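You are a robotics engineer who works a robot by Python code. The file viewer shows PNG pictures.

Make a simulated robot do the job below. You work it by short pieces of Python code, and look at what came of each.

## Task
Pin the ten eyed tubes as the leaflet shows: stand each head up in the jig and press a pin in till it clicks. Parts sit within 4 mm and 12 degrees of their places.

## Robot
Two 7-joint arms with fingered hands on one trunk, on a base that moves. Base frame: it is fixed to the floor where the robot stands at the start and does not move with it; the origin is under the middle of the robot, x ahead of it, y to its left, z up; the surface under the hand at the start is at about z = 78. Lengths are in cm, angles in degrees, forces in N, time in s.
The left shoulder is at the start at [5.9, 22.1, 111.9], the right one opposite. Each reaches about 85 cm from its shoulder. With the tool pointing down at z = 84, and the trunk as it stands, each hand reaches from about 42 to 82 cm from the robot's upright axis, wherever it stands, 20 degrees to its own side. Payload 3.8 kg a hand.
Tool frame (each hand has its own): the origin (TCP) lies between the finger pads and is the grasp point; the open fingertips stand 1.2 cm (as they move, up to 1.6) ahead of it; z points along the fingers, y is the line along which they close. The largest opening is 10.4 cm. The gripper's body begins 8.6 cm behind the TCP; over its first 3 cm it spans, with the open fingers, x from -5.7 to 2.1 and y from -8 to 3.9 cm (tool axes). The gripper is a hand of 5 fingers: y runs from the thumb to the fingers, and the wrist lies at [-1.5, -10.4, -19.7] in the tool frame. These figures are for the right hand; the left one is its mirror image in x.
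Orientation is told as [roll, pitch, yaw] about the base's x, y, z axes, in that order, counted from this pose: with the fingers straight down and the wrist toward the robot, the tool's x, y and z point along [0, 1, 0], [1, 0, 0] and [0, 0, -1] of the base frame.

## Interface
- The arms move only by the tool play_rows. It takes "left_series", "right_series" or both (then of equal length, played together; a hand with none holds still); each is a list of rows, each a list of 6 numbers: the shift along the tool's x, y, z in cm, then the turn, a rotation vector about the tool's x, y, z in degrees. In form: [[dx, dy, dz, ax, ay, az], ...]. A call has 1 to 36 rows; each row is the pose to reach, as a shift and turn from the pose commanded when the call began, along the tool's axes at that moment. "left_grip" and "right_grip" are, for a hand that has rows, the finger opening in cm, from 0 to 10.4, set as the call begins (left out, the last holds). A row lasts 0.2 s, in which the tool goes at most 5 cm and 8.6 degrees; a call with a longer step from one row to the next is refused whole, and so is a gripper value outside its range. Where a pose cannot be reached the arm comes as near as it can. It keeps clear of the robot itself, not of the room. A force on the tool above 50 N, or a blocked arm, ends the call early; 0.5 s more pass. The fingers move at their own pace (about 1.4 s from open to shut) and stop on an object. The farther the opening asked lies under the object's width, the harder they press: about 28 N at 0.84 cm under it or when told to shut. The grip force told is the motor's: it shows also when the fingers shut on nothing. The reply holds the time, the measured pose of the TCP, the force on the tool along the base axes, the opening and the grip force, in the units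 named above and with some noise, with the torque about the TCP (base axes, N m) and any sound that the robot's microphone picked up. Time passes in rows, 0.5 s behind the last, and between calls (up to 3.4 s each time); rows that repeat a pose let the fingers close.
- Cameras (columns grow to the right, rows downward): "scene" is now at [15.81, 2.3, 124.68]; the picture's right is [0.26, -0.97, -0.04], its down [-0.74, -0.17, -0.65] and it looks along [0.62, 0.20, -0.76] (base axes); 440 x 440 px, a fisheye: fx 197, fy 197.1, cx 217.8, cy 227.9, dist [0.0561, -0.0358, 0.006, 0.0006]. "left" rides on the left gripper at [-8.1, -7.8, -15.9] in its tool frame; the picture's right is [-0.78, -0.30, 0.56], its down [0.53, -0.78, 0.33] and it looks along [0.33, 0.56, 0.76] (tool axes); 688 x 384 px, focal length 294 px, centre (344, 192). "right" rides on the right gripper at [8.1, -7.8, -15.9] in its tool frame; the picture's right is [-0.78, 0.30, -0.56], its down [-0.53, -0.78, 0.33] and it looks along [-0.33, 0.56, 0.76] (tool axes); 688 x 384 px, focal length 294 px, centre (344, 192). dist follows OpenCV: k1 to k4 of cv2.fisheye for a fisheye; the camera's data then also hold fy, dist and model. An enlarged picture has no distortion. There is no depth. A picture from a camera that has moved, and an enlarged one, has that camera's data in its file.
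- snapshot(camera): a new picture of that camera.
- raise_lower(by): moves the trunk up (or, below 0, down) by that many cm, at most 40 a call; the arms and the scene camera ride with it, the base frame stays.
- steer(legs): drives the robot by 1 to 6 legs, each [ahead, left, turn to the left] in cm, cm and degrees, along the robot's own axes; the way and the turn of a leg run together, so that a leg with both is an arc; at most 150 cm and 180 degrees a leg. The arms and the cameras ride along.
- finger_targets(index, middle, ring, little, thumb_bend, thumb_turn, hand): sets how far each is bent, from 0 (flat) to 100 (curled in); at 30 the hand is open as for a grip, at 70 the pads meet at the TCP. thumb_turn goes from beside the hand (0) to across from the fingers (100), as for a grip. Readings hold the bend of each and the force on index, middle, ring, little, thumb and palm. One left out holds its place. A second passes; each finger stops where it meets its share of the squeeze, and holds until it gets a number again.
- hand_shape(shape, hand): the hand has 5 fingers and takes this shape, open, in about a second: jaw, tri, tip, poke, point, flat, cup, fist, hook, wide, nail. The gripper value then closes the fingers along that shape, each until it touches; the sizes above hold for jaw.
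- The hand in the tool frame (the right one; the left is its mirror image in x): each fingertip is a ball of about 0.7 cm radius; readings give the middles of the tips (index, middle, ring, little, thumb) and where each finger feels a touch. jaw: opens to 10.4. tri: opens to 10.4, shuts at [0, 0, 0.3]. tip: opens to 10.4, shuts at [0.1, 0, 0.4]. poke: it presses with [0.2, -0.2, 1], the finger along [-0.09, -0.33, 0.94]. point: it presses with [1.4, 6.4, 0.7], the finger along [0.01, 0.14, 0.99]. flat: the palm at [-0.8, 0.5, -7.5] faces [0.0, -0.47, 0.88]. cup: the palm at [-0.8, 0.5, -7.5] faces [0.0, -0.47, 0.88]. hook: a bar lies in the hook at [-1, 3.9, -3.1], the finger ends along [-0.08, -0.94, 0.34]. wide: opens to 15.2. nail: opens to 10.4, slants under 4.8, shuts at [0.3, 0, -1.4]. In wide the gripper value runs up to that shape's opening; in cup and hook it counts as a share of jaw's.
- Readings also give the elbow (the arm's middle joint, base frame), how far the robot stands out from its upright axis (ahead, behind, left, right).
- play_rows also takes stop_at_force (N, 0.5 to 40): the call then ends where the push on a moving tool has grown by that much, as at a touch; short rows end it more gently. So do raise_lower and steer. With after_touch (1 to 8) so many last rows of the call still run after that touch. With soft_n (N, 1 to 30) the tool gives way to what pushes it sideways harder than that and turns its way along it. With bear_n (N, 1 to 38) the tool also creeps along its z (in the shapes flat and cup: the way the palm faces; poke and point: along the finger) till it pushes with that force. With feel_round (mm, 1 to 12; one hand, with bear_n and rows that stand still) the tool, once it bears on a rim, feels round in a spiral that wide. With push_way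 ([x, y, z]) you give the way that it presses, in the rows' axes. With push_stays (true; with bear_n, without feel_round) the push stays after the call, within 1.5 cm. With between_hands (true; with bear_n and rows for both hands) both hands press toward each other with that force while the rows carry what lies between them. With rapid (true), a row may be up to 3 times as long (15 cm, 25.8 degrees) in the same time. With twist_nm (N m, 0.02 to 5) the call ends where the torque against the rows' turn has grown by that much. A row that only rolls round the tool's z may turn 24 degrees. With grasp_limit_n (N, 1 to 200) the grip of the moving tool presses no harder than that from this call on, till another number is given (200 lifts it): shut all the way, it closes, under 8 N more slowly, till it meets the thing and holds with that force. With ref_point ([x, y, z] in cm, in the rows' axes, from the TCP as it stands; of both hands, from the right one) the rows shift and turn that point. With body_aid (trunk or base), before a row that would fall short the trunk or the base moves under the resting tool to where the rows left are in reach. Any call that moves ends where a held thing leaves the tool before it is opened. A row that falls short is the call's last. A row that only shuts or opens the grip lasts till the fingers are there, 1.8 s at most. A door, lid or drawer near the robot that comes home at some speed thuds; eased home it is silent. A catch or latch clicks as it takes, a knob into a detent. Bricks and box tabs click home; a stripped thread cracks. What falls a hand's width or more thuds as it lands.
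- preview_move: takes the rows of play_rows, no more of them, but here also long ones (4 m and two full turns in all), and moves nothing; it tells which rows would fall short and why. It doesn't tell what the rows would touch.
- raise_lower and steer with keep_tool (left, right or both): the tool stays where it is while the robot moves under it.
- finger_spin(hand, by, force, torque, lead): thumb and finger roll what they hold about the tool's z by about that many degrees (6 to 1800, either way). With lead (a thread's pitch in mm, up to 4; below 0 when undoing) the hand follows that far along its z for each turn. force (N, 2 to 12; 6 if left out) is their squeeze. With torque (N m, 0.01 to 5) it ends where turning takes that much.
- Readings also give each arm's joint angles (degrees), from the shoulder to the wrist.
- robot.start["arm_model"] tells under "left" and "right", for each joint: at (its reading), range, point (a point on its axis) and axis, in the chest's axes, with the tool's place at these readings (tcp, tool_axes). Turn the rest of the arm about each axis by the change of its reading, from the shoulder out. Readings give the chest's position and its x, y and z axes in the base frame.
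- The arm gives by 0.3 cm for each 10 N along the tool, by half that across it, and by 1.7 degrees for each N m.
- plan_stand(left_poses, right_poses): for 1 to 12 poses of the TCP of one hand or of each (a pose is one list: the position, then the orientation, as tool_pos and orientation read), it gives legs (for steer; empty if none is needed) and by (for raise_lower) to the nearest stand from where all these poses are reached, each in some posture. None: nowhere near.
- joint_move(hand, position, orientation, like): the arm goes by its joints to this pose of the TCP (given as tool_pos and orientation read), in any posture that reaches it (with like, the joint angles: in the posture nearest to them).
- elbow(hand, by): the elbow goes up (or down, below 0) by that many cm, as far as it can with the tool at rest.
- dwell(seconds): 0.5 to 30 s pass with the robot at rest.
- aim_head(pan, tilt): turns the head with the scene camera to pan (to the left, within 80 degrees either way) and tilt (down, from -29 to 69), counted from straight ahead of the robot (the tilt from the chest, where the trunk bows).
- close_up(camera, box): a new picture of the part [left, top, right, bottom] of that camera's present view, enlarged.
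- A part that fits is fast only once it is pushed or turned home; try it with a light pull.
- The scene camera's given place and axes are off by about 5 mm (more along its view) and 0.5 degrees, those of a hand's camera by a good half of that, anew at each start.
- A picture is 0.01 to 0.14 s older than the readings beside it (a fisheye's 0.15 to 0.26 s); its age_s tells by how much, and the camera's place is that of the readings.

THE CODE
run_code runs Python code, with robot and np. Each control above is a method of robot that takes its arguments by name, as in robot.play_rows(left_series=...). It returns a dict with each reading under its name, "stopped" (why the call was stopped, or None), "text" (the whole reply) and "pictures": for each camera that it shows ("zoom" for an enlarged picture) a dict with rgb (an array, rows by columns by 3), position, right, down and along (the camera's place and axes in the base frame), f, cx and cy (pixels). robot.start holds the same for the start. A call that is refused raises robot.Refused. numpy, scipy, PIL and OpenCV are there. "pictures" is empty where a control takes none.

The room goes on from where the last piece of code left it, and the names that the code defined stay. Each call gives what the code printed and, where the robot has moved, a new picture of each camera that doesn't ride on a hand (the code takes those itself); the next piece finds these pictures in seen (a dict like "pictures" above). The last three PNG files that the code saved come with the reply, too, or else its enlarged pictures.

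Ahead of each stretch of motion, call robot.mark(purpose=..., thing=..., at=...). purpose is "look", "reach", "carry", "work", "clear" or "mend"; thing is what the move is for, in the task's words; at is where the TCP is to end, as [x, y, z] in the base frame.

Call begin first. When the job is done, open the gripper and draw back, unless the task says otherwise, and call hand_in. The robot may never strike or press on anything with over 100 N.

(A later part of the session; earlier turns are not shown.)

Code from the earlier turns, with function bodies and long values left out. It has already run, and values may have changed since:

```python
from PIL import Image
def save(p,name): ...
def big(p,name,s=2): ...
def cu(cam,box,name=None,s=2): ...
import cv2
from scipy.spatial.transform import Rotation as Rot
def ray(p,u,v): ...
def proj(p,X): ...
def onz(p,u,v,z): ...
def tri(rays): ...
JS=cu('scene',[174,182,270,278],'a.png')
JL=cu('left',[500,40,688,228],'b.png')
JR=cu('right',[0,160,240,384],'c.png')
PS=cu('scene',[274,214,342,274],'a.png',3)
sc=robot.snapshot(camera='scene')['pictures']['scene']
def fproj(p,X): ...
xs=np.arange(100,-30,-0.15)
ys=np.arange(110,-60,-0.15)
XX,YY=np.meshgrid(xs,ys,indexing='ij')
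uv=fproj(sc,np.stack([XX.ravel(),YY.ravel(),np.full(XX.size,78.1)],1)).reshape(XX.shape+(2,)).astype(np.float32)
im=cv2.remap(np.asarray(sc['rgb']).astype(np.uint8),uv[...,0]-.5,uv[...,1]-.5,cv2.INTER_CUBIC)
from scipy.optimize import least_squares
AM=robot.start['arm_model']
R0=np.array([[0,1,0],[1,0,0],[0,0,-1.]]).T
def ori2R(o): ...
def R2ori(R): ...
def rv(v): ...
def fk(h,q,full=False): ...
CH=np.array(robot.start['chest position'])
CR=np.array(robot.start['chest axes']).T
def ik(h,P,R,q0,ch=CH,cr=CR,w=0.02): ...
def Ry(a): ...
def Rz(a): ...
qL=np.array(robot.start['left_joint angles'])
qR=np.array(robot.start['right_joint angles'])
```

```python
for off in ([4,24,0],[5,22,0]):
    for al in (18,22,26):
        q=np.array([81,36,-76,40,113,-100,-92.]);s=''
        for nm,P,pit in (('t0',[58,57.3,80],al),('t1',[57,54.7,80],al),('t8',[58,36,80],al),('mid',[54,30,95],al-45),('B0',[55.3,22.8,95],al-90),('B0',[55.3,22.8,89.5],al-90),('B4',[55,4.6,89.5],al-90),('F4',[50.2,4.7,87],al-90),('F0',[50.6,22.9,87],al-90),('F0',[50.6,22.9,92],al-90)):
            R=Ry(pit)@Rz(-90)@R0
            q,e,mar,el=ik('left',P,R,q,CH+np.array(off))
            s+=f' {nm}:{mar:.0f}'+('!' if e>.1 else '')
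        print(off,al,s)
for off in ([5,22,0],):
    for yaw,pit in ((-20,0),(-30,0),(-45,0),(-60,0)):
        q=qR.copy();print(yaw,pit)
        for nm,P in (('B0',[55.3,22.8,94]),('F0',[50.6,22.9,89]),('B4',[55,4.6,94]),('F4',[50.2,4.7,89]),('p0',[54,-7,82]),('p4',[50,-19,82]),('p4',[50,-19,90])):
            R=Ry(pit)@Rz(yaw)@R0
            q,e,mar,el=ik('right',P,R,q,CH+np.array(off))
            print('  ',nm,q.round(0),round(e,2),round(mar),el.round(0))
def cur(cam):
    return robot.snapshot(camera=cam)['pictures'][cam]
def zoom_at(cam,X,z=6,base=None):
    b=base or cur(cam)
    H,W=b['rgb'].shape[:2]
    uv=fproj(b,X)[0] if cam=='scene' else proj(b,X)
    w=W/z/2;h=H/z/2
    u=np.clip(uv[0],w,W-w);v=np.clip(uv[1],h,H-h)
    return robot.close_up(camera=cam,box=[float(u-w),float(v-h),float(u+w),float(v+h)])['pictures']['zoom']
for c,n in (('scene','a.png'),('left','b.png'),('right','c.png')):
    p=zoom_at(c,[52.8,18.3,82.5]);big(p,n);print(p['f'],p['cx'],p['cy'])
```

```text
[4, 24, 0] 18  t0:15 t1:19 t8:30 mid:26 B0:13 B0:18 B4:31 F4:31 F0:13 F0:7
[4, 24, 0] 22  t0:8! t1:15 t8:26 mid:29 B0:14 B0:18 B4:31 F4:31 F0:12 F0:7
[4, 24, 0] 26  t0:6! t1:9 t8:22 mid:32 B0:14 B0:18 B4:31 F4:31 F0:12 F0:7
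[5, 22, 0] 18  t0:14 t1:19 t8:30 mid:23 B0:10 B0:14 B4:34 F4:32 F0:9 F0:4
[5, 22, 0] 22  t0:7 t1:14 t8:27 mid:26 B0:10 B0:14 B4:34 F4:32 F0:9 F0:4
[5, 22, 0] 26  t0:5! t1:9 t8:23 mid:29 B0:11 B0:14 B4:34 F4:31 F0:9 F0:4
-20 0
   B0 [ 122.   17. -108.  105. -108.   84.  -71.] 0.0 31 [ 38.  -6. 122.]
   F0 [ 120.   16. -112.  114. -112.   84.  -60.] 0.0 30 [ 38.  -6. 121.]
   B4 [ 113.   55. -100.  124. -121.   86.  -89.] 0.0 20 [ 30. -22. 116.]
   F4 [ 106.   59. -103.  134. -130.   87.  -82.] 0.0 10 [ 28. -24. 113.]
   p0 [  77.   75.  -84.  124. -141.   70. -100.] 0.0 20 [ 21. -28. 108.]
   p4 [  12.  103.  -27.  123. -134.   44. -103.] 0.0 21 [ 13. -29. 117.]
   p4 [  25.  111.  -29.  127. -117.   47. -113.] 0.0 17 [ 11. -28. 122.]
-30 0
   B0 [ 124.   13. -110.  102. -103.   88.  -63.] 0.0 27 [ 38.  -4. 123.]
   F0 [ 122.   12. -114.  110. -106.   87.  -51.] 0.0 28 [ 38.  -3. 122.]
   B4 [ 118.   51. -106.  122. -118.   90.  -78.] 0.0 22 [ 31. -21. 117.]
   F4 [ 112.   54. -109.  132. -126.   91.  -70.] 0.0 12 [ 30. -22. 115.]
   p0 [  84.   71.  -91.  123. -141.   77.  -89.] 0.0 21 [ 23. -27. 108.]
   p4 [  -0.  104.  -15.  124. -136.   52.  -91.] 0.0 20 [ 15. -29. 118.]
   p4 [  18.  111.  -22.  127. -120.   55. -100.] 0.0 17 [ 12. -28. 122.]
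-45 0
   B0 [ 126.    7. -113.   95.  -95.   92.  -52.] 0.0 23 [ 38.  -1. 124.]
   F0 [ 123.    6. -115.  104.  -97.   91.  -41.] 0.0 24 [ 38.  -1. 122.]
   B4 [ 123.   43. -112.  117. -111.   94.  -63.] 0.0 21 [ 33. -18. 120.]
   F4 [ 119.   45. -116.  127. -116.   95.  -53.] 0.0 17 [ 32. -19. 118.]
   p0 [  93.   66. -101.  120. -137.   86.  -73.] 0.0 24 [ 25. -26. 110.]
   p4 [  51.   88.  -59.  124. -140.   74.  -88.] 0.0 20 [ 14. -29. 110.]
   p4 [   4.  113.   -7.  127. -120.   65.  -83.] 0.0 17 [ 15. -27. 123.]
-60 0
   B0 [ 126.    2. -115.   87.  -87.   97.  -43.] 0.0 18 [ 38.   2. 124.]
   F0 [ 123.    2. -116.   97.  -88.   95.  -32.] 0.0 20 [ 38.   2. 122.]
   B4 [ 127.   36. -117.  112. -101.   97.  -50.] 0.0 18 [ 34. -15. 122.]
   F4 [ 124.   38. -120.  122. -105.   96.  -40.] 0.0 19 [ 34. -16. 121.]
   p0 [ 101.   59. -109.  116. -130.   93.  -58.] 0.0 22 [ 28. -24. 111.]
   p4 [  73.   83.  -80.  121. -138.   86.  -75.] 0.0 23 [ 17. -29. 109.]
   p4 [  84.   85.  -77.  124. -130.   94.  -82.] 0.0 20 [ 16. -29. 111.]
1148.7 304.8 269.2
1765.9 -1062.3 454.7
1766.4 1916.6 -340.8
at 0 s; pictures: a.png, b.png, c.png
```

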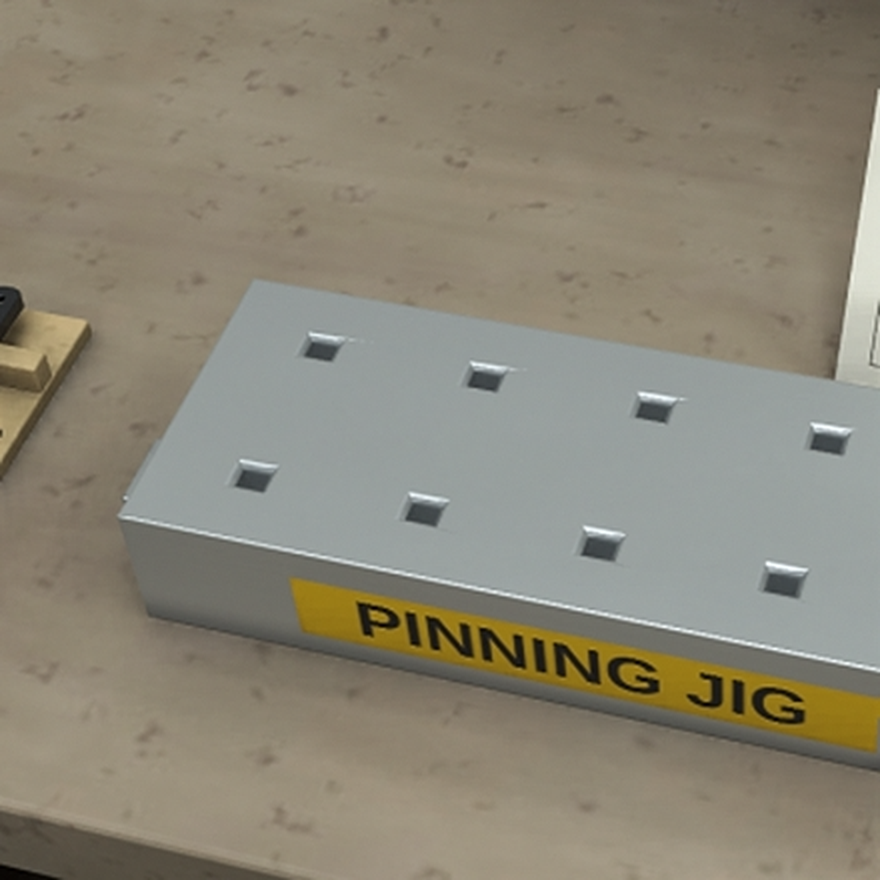

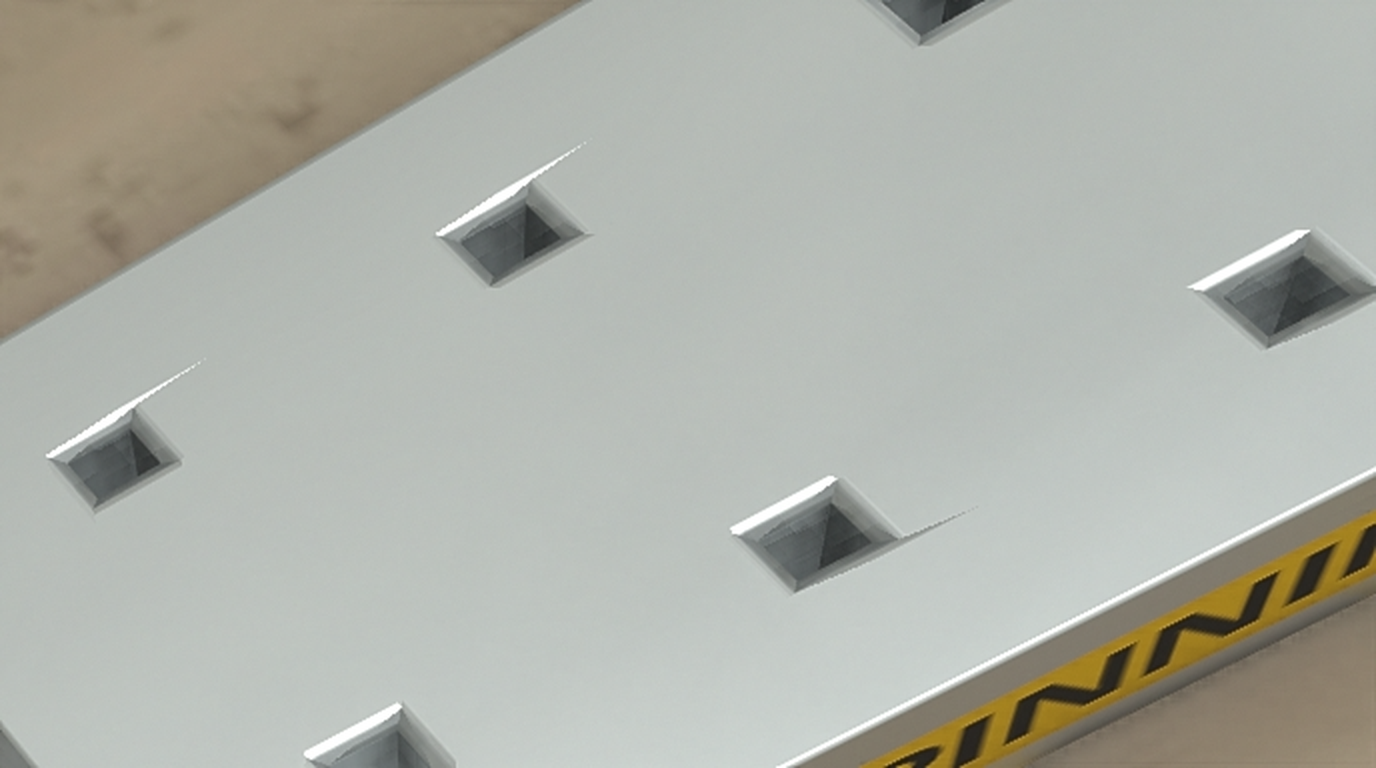

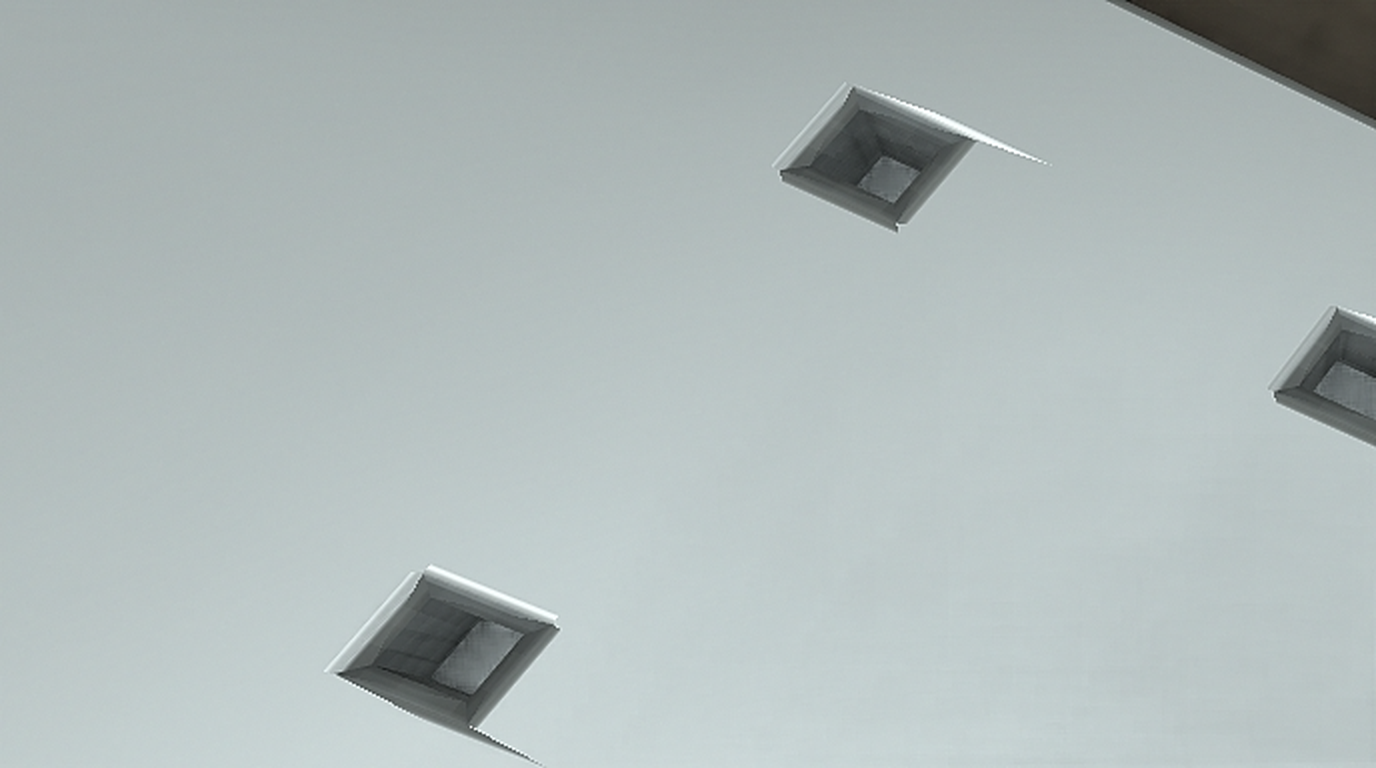

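```python
CAL={c:np.zeros(6) for c in ('scene','left','right')}   # dt (cam axes, cm), dr (cam axes, deg)
def cal(p,cam,c=None):
    c=CAL[cam] if c is None else c
    M=np.stack([p['right'],p['down'],p['along']],1).astype(float)
    U,_,Vt=np.linalg.svd(M);M=U@Vt
    M2=M@rv(c[3:])
    q=dict(p);q['position']=np.array(p['position'])+M@c[:3];q['right'],q['down'],q['along']=M2.T
    return q
def meta(p): return {k:v for k,v in p.items() if k!='rgb'}
def Z(cam,X,z=6,base=None):
    b=base or cur(cam)
    p=zoom_at(cam,X,z,cal(b,cam))
    q=cal(p,cam);q['raw']=meta(p);q['cam']=cam
    return q
def inview(b,cam,X,m=8):
    b=cal(b,cam)
    if (np.array(X)-b['position'])@b['along']<3: return False
    uv=fproj(b,X)[0] if cam=='scene' else proj(b,X);H,W=b['rgb'].shape[:2]
    return m<uv[0]<W-m and m<uv[1]<H-m
def rect(p,C,ex,ey,half,res=100):
    # picture of the plane through C: rows run along -ex, columns along -ey
    if np.isscalar(half): half=(half,half)
    sa=(np.arange(int(round(2*half[0]*res)))+.5)/res-half[0]
    sb=(np.arange(int(round(2*half[1]*res)))+.5)/res-half[1]
    A,B=np.meshgrid(-sa,-sb,indexing='ij')
    X=np.array(C)+A[...,None]*np.array(ex)+B[...,None]*np.array(ey)
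    uv=proj(p,X).astype(np.float32)
    return cv2.remap(np.asarray(p['rgb']).astype(np.uint8),uv[...,0]-.5,uv[...,1]-.5,cv2.INTER_CUBIC),-sa,-sb
JY=np.radians(-1.15);JX=np.array([np.cos(JY),np.sin(JY),0]);JYv=np.array([-np.sin(JY),np.cos(JY),0])
LM={}
for i in range(5):
    LM[f'B{i}']=np.array([52.82,13.74,82.5])+2.38*JX+(2-i)*4.57*JYv
    LM[f'F{i}']=np.array([52.82,13.74,82.5])-2.38*JX+(2-i)*4.57*JYv
def find_hole(p,C):
    C=np.array(C,float)
    for it in range(3):
        im,sa,sb=rect(p,C,JX,JYv,1.2)
        g=cv2.GaussianBlur(im.astype(float).mean(2),(0,0),1.0)
        bg=np.median(np.r_[g[:10].ravel(),g[-10:].ravel(),g[:,:10].ravel(),g[:,-10:].ravel()])
        if it==0:
            m=g<bg-35
            if m.sum()<300: return None,im,None
            ii,jj=np.nonzero(m);C=C+np.median(sa[ii])*JX+np.median(sb[jj])*JYv;continue
        out=[];wd=[]
        for prof,s in ((g[:,95:145].mean(1),sa),(g[95:145].mean(0),sb)):
            b0=np.median(prof[25:45]);b1=np.median(prof[-45:-25])
            d=np.abs(prof-np.linspace(b0,b1,240))
            k=np.nonzero(d[45:-45]>9)[0]+45
            if len(k)<5: return None,im,None
            out.append((s[k[0]]+s[k[-1]])/2);wd.append(abs(s[k[0]]-s[k[-1]]))
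        C=C+out[0]*JX+out[1]*JYv
    im,_,_=rect(p,C,JX,JYv,1.2)
    return C,im,wd
def cross(im,txt=''):
    im=np.ascontiguousarray(im.copy());h,w=im.shape[:2]
    cv2.line(im,(w//2,0),(w//2,h),(255,0,0),1);cv2.line(im,(0,h//2),(w,h//2),(255,0,0),1)
    cv2.putText(im,txt,(2,14),0,.5,(0,255,0),1);return im
def montage(ims,n,name):
    h=max(i.shape[0] for i in ims);w=max(i.shape[1] for i in ims)
    M=np.zeros((h*((len(ims)+n-1)//n),w*min(n,len(ims)),3),np.uint8)
    for k,i in enumerate(ims): M[k//n*h:k//n*h+i.shape[0],k%n*w:k%n*w+i.shape[1]]=i
    Image.fromarray(M).save(name)
def obs_holes(cam,names):
    b=cur(cam);res=[];ims=[]
    for n in names:
        if not inview(b,cam,LM[n]): continue
        p=Z(cam,LM[n],6,b)
        C,im,wd=find_hole(p,LM[n])
        ims.append(cross(im,cam[0]+' '+n)[30:-30,30:-30].copy());cv2.putText(ims[-1],cam[0]+n,(2,14),0,.5,(0,255,0),1)
        if C is not None:
            res.append(dict(cam=cam,raw=p['raw'],lm=n,uv=proj(p,C),wd=wd,C=C))
    return res,ims
HN=[f'{r}{i}' for r in 'BF' for i in range(5)]
allo=[];ims=[]
for c in ('scene','left','right'):
    o,i=obs_holes(c,HN);allo+=o;ims+=i
for o in allo: print(o['cam'],o['lm'],o['C']-LM[o['lm']],np.round(o['wd'],2))
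montage(ims,8,'a.png')
```

```text
scene B0 [ 0.08 -0.23  0.  ] [1.   1.04]
scene B1 [ 0.05 -0.21  0.  ] [1.01 1.04]
scene B2 [-0.03 -0.23  0.  ] [1.   1.04]
scene B3 [-0.04 -0.18  0.  ] [1.01 1.05]
scene B4 [-0.08 -0.17  0.  ] [1.01 1.06]
scene F0 [ 0.08 -0.16  0.  ] [1.   1.11]
scene F1 [ 0.02 -0.21  0.  ] [1.   1.03]
scene F2 [-0.   -0.17  0.  ] [1.   1.03]
scene F3 [-0.05 -0.15  0.  ] [1.01 1.04]
scene F4 [-0.1  -0.13  0.  ] [1.01 1.05]
left B0 [0.08 0.13 0.  ] [1.01 1.09]
left B1 [0.09 0.16 0.  ] [1.03 1.09]
left B2 [0.1  0.21 0.  ] [1.02 1.07]
left B3 [0.11 0.23 0.  ] [1.03 1.08]
left F0 [0.11 0.14 0.  ] [1.04 1.15]
left F1 [0.12 0.16 0.  ] [1.02 1.11]
left F2 [0.12 0.2  0.  ] [1.03 1.1 ]
left F3 [0.12 0.23 0.  ] [1.04 1.08]
right B0 [-0.22  0.06  0.  ] [1.   1.19]
right B1 [-0.22  0.07  0.  ] [1.02 1.2 ]
right B2 [-0.21  0.07  0.  ] [1.04 1.17]
right B3 [-0.21  0.09  0.  ] [1.05 1.17]
right B4 [-0.23  0.08  0.  ] [1.07 1.17]
right F0 [-0.41  0.32  0.  ] [1.47 1.49]
right F1 [-0.2   0.08  0.  ] [1.03 1.2 ]
right F2 [-0.2   0.08  0.  ] [1.04 1.17]
right F3 [-0.21  0.08  0.  ] [1.05 1.2 ]
right F4 [-0.22  0.08  0.  ] [1.05 1.17]
at 0 s; pictures: a.png
```

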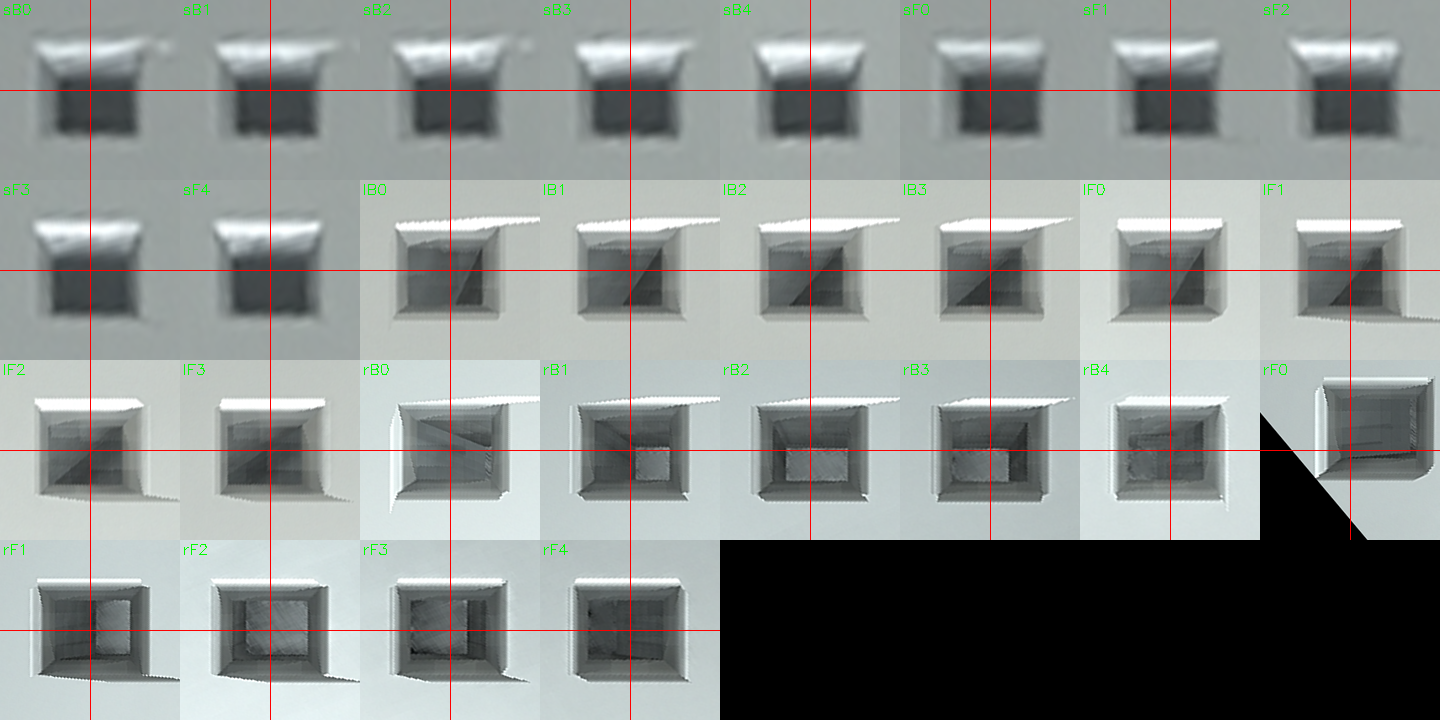

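```python
OBS=[dict(o,t=0) for o in allo if not (o['cam']=='right' and o['lm']=='F0')]
EY=[(58.97,57.35,80.62),(57.63,54.75,80.56),(58.75,52.25,80.57),(58.83,49.38,80.52),(57.53,46.78,80.39),(57.79,44.11,80.42),(58.74,41.39,80.42),(57.44,38.78,80.32),(58.65,36.07,80.31),(57.26,33.39,80.34)]
for i,e in enumerate(EY): LM[f'e{i}']=np.array(e)
for i in range(5):
    LM[f'pb{i}']=np.array([54.0,-7.2,82.1])-3.0*i*JYv
    LM[f'pf{i}']=np.array([50.4,-7.12,82.1])-3.0*i*JYv
LM['s1']=np.array([53.5,32.43,78.87])
LM['s2']=onz(PS,163/3,547/3,80.7);LM['s3']=onz(PS,1100/3,728/3,80.7)
LM['t1']=tri([ray(JS,801/2,511/2),ray(JR,757/2,623/2)])[0]
LM['t0']=onz(JL,673/2,610/2,LM['t1'][2])
print({k:LM[k] for k in ('s2','s3','t0','t1')})
ex=np.array([1.,0,0]);ey=np.array([0,1.,0]);ez=np.array([0,0,1.])
def look_lm(cam,names,half=.8):
    b=cur(cam);out=[]
    for n in names:
        if not inview(b,cam,LM[n]): continue
        p=Z(cam,LM[n],6,b)
        out.append((n,p,rect(p,LM[n],ex,ey,half)[0]))
    return out
ims=[];store={}
for c,names in (('scene',[f'e{i}' for i in range(10)]+['s1','s2','s3','t1']+[f'p{r}{i}' for r in 'bf' for i in range(5)]),('left',[f'e{i}' for i in range(10)]+['s1','t0']),('right',['s2','t1','pb0','pb2','pb3','pb4','pf0'])):
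    for n,p,im in look_lm(c,names):
        store[c,n]=p;ims.append(cross(im,c[0]+' '+n))
montage(ims,9,'a.png')
```

```text
{'s2': array([52.25, -5.56, 80.7 ]), 's3': array([ 51.8 , -20.82,  80.7 ]), 't0': array([53.24, 26.94, 79.16]), 't1': array([52.43,  0.64, 79.16])}
at 0 s; pictures: a.png
```

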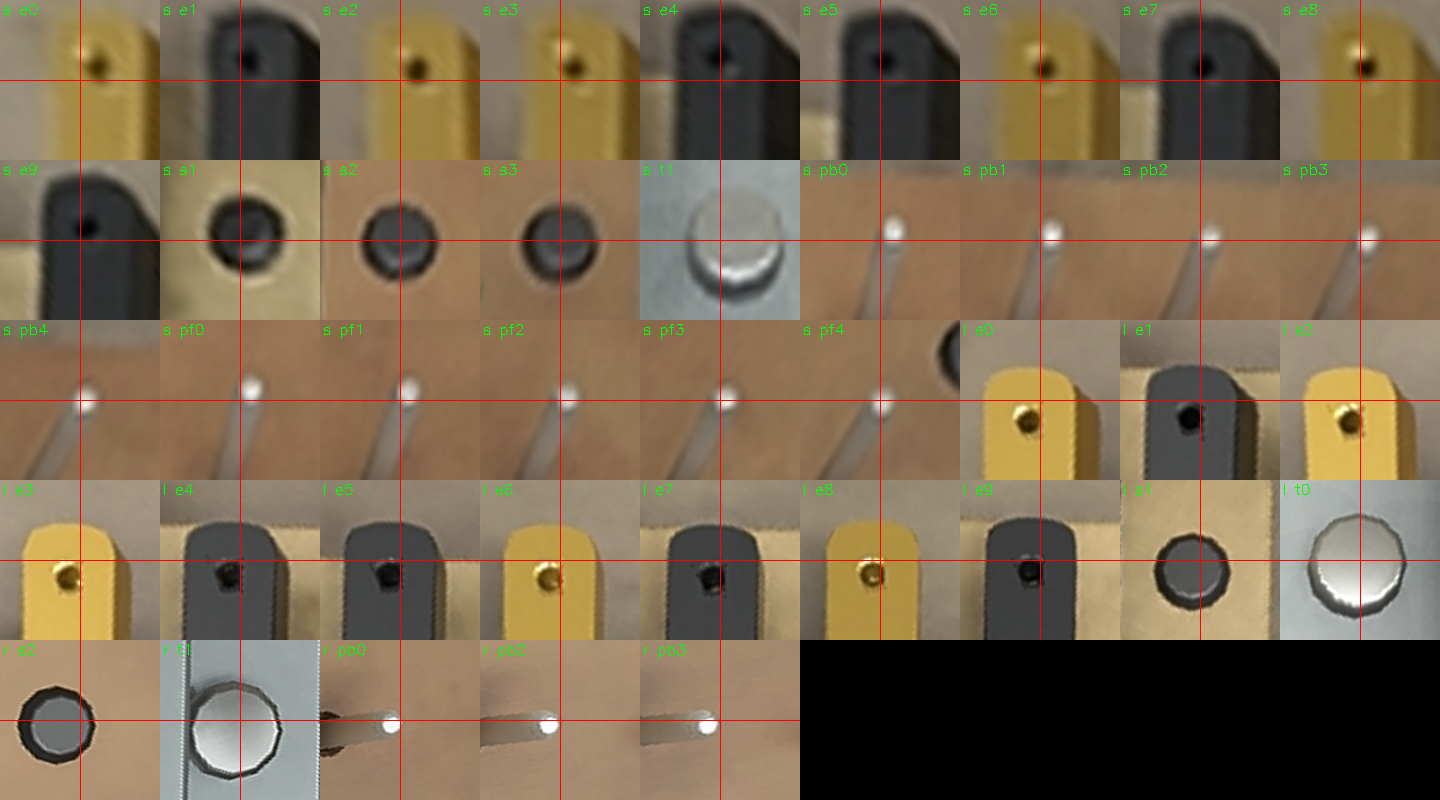

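```python
def find_blob(p,C,kind,half=.7):
    C=np.array(C,float)
    im,sa,sb=rect(p,C,ex,ey,half)
    g=cv2.GaussianBlur(im.astype(float).mean(2),(0,0),1.5)
    if kind=='screw':
        s=cv2.GaussianBlur(im[...,0].astype(float),(0,0),1.0)
        bg=np.median(np.r_[s[:5].ravel(),s[-5:].ravel()]);m=s<0.72*bg
        n,lab,st,ce=cv2.connectedComponentsWithStats(m.astype(np.uint8))
        if n<2: return None
        k=1+np.argmax(st[1:,4]);hull=cv2.convexHull(np.argwhere(lab==k)[:,::-1].astype(np.int32))
        M=cv2.moments(hull);j,i=M['m10']/M['m00'],M['m01']/M['m00']
    else:
        if kind=='bright': g=cv2.GaussianBlur(im[...,2].astype(float),(0,0),1.5)
        else: g=-g
        A,B=np.meshgrid(sa,sb,indexing='ij');near=np.hypot(A,B)<.33
        i0,j0=np.unravel_index(np.argmax(np.where(near,g,-1e9)),g.shape)
        loc=np.hypot(A-sa[i0],B-sb[j0])<.2
        ring=np.percentile(g[loc],25)
        w=np.clip(g-(ring+.55*(g[i0,j0]-ring)),0,None)*loc
        ii,jj=np.indices(g.shape);i=(w*ii).sum()/w.sum();j=(w*jj).sum()/w.sum()
    return C+np.interp(i,np.arange(len(sa)),sa)*ex+np.interp(j,np.arange(len(sb)),sb)*ey
def kind(n): return 'screw' if n[0]=='s' else 'bright' if n[0]=='p' else 'dark'
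for (c,n),p in store.items():
    if n[0]=='t' or n in('e0','e2','e3','e6','e8'): continue
    C=find_blob(p,LM[n],kind(n))
    OBS.append(dict(cam=c,raw=p['raw'],lm=n,uv=proj(p,C),C=C,t=0))
# bundle adjustment: jig as a grid, pin block as a grid, the others free
JP=np.array([52.82,13.74,82.5,-1.15,4.57,4.76]);PP=np.array([52.08,-13.16,82.1,-1.15,3.0,3.6])
def grid(P,n):
    a=np.radians(P[3]);X=np.array([np.cos(a),np.sin(a),0]);Y=np.array([-np.sin(a),np.cos(a),0])
    return P[:3]+(.5 if n[-2] in'Bb' else -.5)*P[5]*X+(2-int(n[-1]))*P[4]*Y
def BA(verbose=True):
    global JP,PP,JX,JYv
    free=sorted({o['lm'] for o in OBS if o['lm'][0] not in 'BFp'})
    views=sorted({(o['cam'],o['t']) for o in OBS});vi={v:i for i,v in enumerate(views)}
    cams=('scene','left','right');nf=len(free)
    x0=np.r_[np.concatenate([CAL[c] for c in cams]),JP,PP,np.concatenate([LM[n] for n in free]),np.zeros(6*len(views))]
    Ms=[]
    for o in OBS:
        r=o['raw'];M=np.stack([r['right'],r['down'],r['along']],1).astype(float);U,_,Vt=np.linalg.svd(M);Ms.append(U@Vt)
    Ms=np.array(Ms);pos=np.array([o['raw']['position'] for o in OBS])
    xy=np.array([(o['uv']-np.array([o['raw']['cx'],o['raw']['cy']]))/o['raw']['f'] for o in OBS])
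    dirs=np.c_[xy,np.ones(len(xy))];dirs/=np.linalg.norm(dirs,axis=1)[:,None]
    ci=np.array([cams.index(o['cam']) for o in OBS]);vv=np.array([vi[o['cam'],o['t']] for o in OBS])
    sig=np.array([o.get('sig',.035 if o['cam']=='scene' else .025) for o in OBS])
    names=sorted({o['lm'] for o in OBS});li=np.array([names.index(o['lm']) for o in OBS])
    def unpack(x):
        L={}
        for n in names:
            L[n]=grid(x[18:24],n) if n[0] in'BF' else grid(x[24:30],n) if n[0]=='p' else x[30+3*free.index(n):33+3*free.index(n)]
        return L
    def res(x,raw=False):
        L=unpack(x);X=np.array([L[n] for n in names])[li]
        V=x[30+3*nf:].reshape(-1,6)
        c=x[:18].reshape(3,6)[ci]+V[vv]
        d=np.einsum('nij,nj->ni',Ms@Rot.from_rotvec(np.radians(c[:,3:])).as_matrix(),dirs)
        o=pos+np.einsum('nij,nj->ni',Ms,c[:,:3])
        w=X-o;e=w-d*(w*d).sum(1)[:,None]
        if raw: return e
        pr=np.r_[x[:6]/[.4,.4,.6,.4,.4,.4],x[6:12]/[.2,.2,.3,.25,.25,.25],x[12:18]/[.2,.2,.3,.25,.25,.25],(V/VS).ravel(),(x[30:30+3*nf]-x0[30:30+3*nf])/2,(x[18:30]-x0[18:30])/2]
        return np.r_[(e/sig[:,None]).ravel(),pr]
    s=least_squares(res,x0,loss='soft_l1',f_scale=2.5);x=s.x
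    for k,c in enumerate(cams): CAL[c]=x[6*k:6*k+6].copy()
    JP=x[18:24].copy();PP=x[24:30].copy()
    LM.update(unpack(x))
    for r in 'BF':
        for i in range(5): LM[f'{r}{i}']=grid(JP,f'{r}{i}');LM[f'p{r.lower()}{i}']=grid(PP,f'p{r.lower()}{i}')
    a=np.radians(JP[3]);JX=np.array([np.cos(a),np.sin(a),0]);JYv=np.array([-np.sin(a),np.cos(a),0])
    e=res(x,True)
    if verbose:
        sd=np.sqrt(np.diag(np.linalg.inv(s.jac.T@s.jac)))
        for k,c in enumerate(cams): print(c,CAL[c],'+-',sd[6*k:6*k+6])
        print('jig',JP,'+-',sd[18:24]);print('pins',PP,'+-',sd[24:30])
        V=x[30+3*nf:].reshape(-1,6)
        for v in views: print(v,'rms %.3f'%np.sqrt((e[vv==vi[v]]**2).sum(1).mean()),(vv==vi[v]).sum(),V[vi[v]])
    return e
VS=np.array([.03,.03,.03,.05,.05,.05])
e=BA()
print({n:LM[n] for n in LM if n[0] in 'es'})
```

```text
scene [ 0.03 -0.06  0.06 -0.11 -0.23 -0.32] +- [0.22 0.28 0.27 0.24 0.18 0.16]
left [-0.02  0.02 -0.15  0.03  0.12  0.15] +- [0.17 0.17 0.21 0.19 0.19 0.17]
right [-0.02 -0.02  0.18  0.04  0.05  0.05] +- [0.17 0.16 0.2  0.2  0.19 0.18]
jig [52.77 13.77 82.42 -1.23  4.56  4.75] +- [0.22 0.18 0.39 0.17 0.04 0.04]
pins [ 52.17 -13.    82.13  -1.22   2.97   3.59] +- [0.23 0.34 0.4  0.22 0.03 0.04]
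('left', 0) rms 0.007 14 [-0.    0.   -0.    0.    0.    0.01]
('right', 0) rms 0.008 13 [-0. -0.  0.  0.  0.  0.]
('scene', 0) rms 0.013 28 [ 0. -0.  0. -0. -0. -0.]
{'e0': array([58.97, 57.35, 80.62]), 'e1': array([57.37, 54.78, 80.55]), 'e2': array([58.75, 52.25, 80.57]), 'e3': array([58.83, 49.38, 80.52]), 'e4': array([57.18, 46.75, 80.58]), 'e5': array([57.47, 44.1 , 80.55]), 'e6': array([58.74, 41.39, 80.42]), 'e7': array([57.04, 38.73, 80.53]), 'e8': array([58.65, 36.07, 80.31]), 'e9': array([56.92, 33.37, 80.53]), 's1': array([53.17, 32.42, 79.03]), 's2': array([52.36, -5.35, 80.59]), 's3': array([ 51.92, -20.6 ,  80.69])}
at 0 s; pictures: none, as the robot has not moved
```

```python
robot.mark(purpose='reach',thing='brass tube',at=[48.8,63.6,111.5])
r=robot.steer(legs=[[5,23,0]])
print(r['text'])
r=robot.hand_shape(shape='tip',hand='left')
print(r['text'])
ST=r
big(cur('left'),'a.png')
```

```text
time: 2.2
left_tool_pos: [48.87, 64.2, 111.47]
left_orientation: [-0.1, 0.1, -0.1]
left_ft_force: [0.7, 1.0, -0.1]
left_moment: [0.0, 0.01, -0.01]
left_gripper_width: 10.4
left_grip_force: 0.0
left_shape: jaw
left_bend: [30.0, 30.0, 30.0, 30.0, 30.0, 97.0]
left_finger forces: [0.0, 0.1, 0.0, 0.1, 0.0, 0.0]
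left_fingertips: [[-0.59, 5.79, 0.29], [1.12, 5.9, 0.41], [2.81, 6.05, -0.05], [4.32, 5.71, -1.93], [-0.01, -5.92, 0.2]]
left_joint angles: [37.2, 79.5, 13.8, 113.7, 82.1, -97.8, 21.0]
left_elbow: [15.54, 74.54, 108.95]
right_tool_pos: [63.8, 27.45, 109.74]
right_orientation: [-0.2, 0.0, 0.1]
right_ft_force: [0.1, 0.2, 0.3]
right_moment: [0.01, 0.01, 0.03]
right_gripper_width: 10.37
right_grip_force: 0.1
right_shape: jaw
right_bend: [30.0, 30.0, 30.0, 30.0, 30.0, 97.0]
right_finger forces: [0.0, 0.0, 0.0, 0.1, 0.0, 0.0]
right_fingertips: [[0.59, 5.81, 0.27], [-1.05, 5.93, 0.39], [-2.77, 5.92, 0.0], [-4.23, 5.66, -1.86], [0.1, -5.91, 0.19]]
right_joint angles: [109.5, 11.2, -72.5, 77.6, -118.8, 94.6, -119.0]
right_elbow: [39.63, -1.7, 117.79]
trunk travel left (down, up): [-20.0, 25.6]
robot x, y, heading: [4.83, 23.12, 0.0]
stands out: [66.4, 36.2, 57.9, 35.6]
chest position: [7.15, 23.57, 112.49]
chest axes: [[0.985, 0.0, -0.1724], [-0.0003, 1.0, -0.0014], [0.1724, 0.0014, 0.985]]
head pan, tilt: [15.0, 39.5]
time: 3.1
left_tool_pos: [48.82, 63.98, 111.59]
left_orientation: [0.0, 0.0, -0.1]
left_ft_force: [-0.5, 0.0, 1.2]
left_moment: [0.01, 0.02, 0.01]
left_gripper_width: 10.32
left_grip_force: 0.0
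left_shape: tip
left_bend: [31.0, 92.0, 93.0, 93.0, 30.0, 97.0]
left_finger forces: [0.0, 0.0, 0.1, 0.0, 0.0, 0.0]
left_fingertips: [[-0.14, 5.84, 0.29], [0.96, -0.26, -4.48], [2.46, -0.75, -5.24], [3.7, -0.9, -5.66], [-0.01, -5.92, 0.2]]
left_joint angles: [37.2, 79.5, 13.8, 113.7, 82.0, -97.8, 21.0]
left_elbow: [15.27, 74.46, 109.18]
right_tool_pos: [63.89, 27.29, 109.78]
right_orientation: [-0.1, 0.0, 0.1]
right_ft_force: [0.1, 0.2, 0.1]
right_moment: [-0.01, 0.0, -0.01]
right_gripper_width: 10.37
right_grip_force: 0.0
right_shape: jaw
right_bend: [30.0, 30.0, 30.0, 30.0, 30.0, 97.0]
right_finger forces: [0.0, 0.0, 0.0, 0.0, 0.0, 0.0]
right_fingertips: [[0.59, 5.81, 0.27], [-1.05, 5.93, 0.39], [-2.77, 5.92, 0.0], [-4.23, 5.66, -1.86], [0.1, -5.91, 0.19]]
right_joint angles: [109.5, 11.2, -72.5, 77.6, -118.8, 94.6, -119.0]
right_elbow: [39.63, -1.7, 117.79]
trunk travel left (down, up): [-20.0, 25.6]
robot x, y, heading: [4.82, 23.08, 0.0]
stands out: [66.4, 36.2, 57.8, 35.6]
chest position: [7.08, 23.4, 112.65]
chest axes: [[0.9851, 0.0001, -0.1721], [-0.0001, 1.0, 0.0], [0.1721, 0.0, 0.9851]]
head pan, tilt: [15.0, 39.5]
at 3 s; pictures: scene, a.png
```

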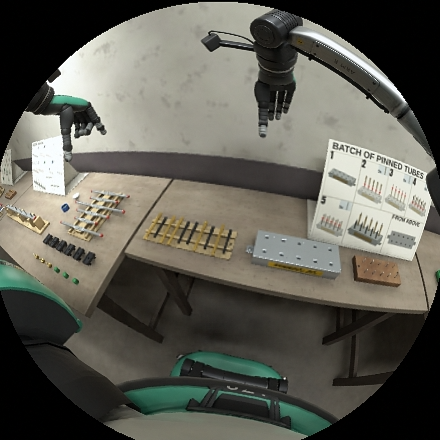

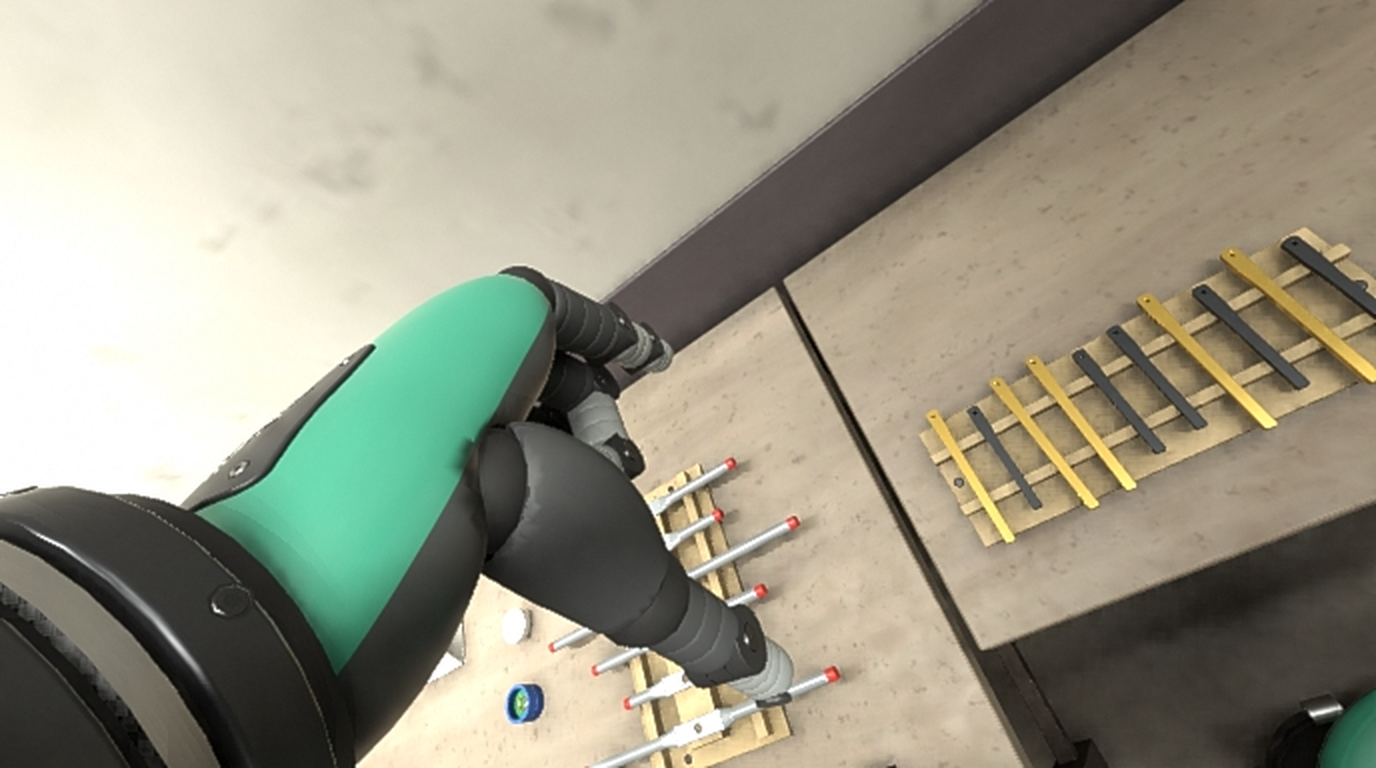

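```python
def collect(t,spec,show=None):
    new=[];ims=[]
    for c,names in spec.items():
        hs=[n for n in names if n[0] in 'BF']
        o,i=obs_holes(c,hs) if hs else ([],[])
        ims+=i
        new+=[dict(a,t=t) for a in o if .95<a['wd'][0]<1.12 and .98<a['wd'][1]<1.26]
        for n,p,im in look_lm(c,[n for n in names if n[0] not in 'BF']):
            C=find_blob(p,LM[n],kind(n))
            if C is None: continue
            ims.append(cross(rect(p,C,ex,ey,.9)[0],c[0]+' '+n))
            new.append(dict(cam=c,raw=p['raw'],lm=n,uv=proj(p,C),C=C,t=t))
    for o in new: print(o['cam'][0],o['lm'],(o['C']-LM[o['lm']])[:2],end='; ')
    print()
    if show: montage(ims,9,show)
    return new
BK=['e1','e4','e5','e7','e9'];PN=[f'p{r}{i}' for r in 'bf' for i in range(5)]
new=collect(1,{'scene':HN+BK+['s1','s2','s3']+PN,'left':BK,'right':HN},'a.png')
p=Z('scene',[48.8,64,115],4);big(p,'b.png')
p=Z('right',[48.8,64,115],3);big(cur('right'),'c.png')
```

```text
s B0 [0.07 0.2 ]; s B1 [0.06 0.2 ]; s B2 [0.07 0.18]; s B3 [0.06 0.2 ]; s B4 [0.04 0.19]; s F0 [0.06 0.2 ]; s F1 [0.05 0.19]; s F2 [0.04 0.2 ]; s F3 [0.07 0.2 ]; s F4 [0.06 0.19]; s e1 [0.06 0.2 ]; s e4 [0.09 0.21]; s e5 [0.05 0.18]; s e7 [0.05 0.18]; s e9 [0.05 0.19]; s s1 [0.05 0.2 ]; s s2 [0.04 0.14]; s s3 [0.03 0.2 ]; s pb0 [0.04 0.16]; s pb1 [0.06 0.13]; s pb2 [0.04 0.15]; s pb3 [0.02 0.12]; s pb4 [0.01 0.14]; s pf0 [0.06 0.16]; s pf1 [0.04 0.16]; s pf2 [0.04 0.14]; s pf3 [0.04 0.13]; s pf4 [0.04 0.11]; l e1 [0.19 0.34]; l e4 [0.2  0.34]; l e5 [0.19 0.33]; l e7 [0.17 0.33]; l e9 [0.18 0.33]; r B0 [0.13 0.2 ];
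at 3 s; pictures: a.png, b.png, c.png
```

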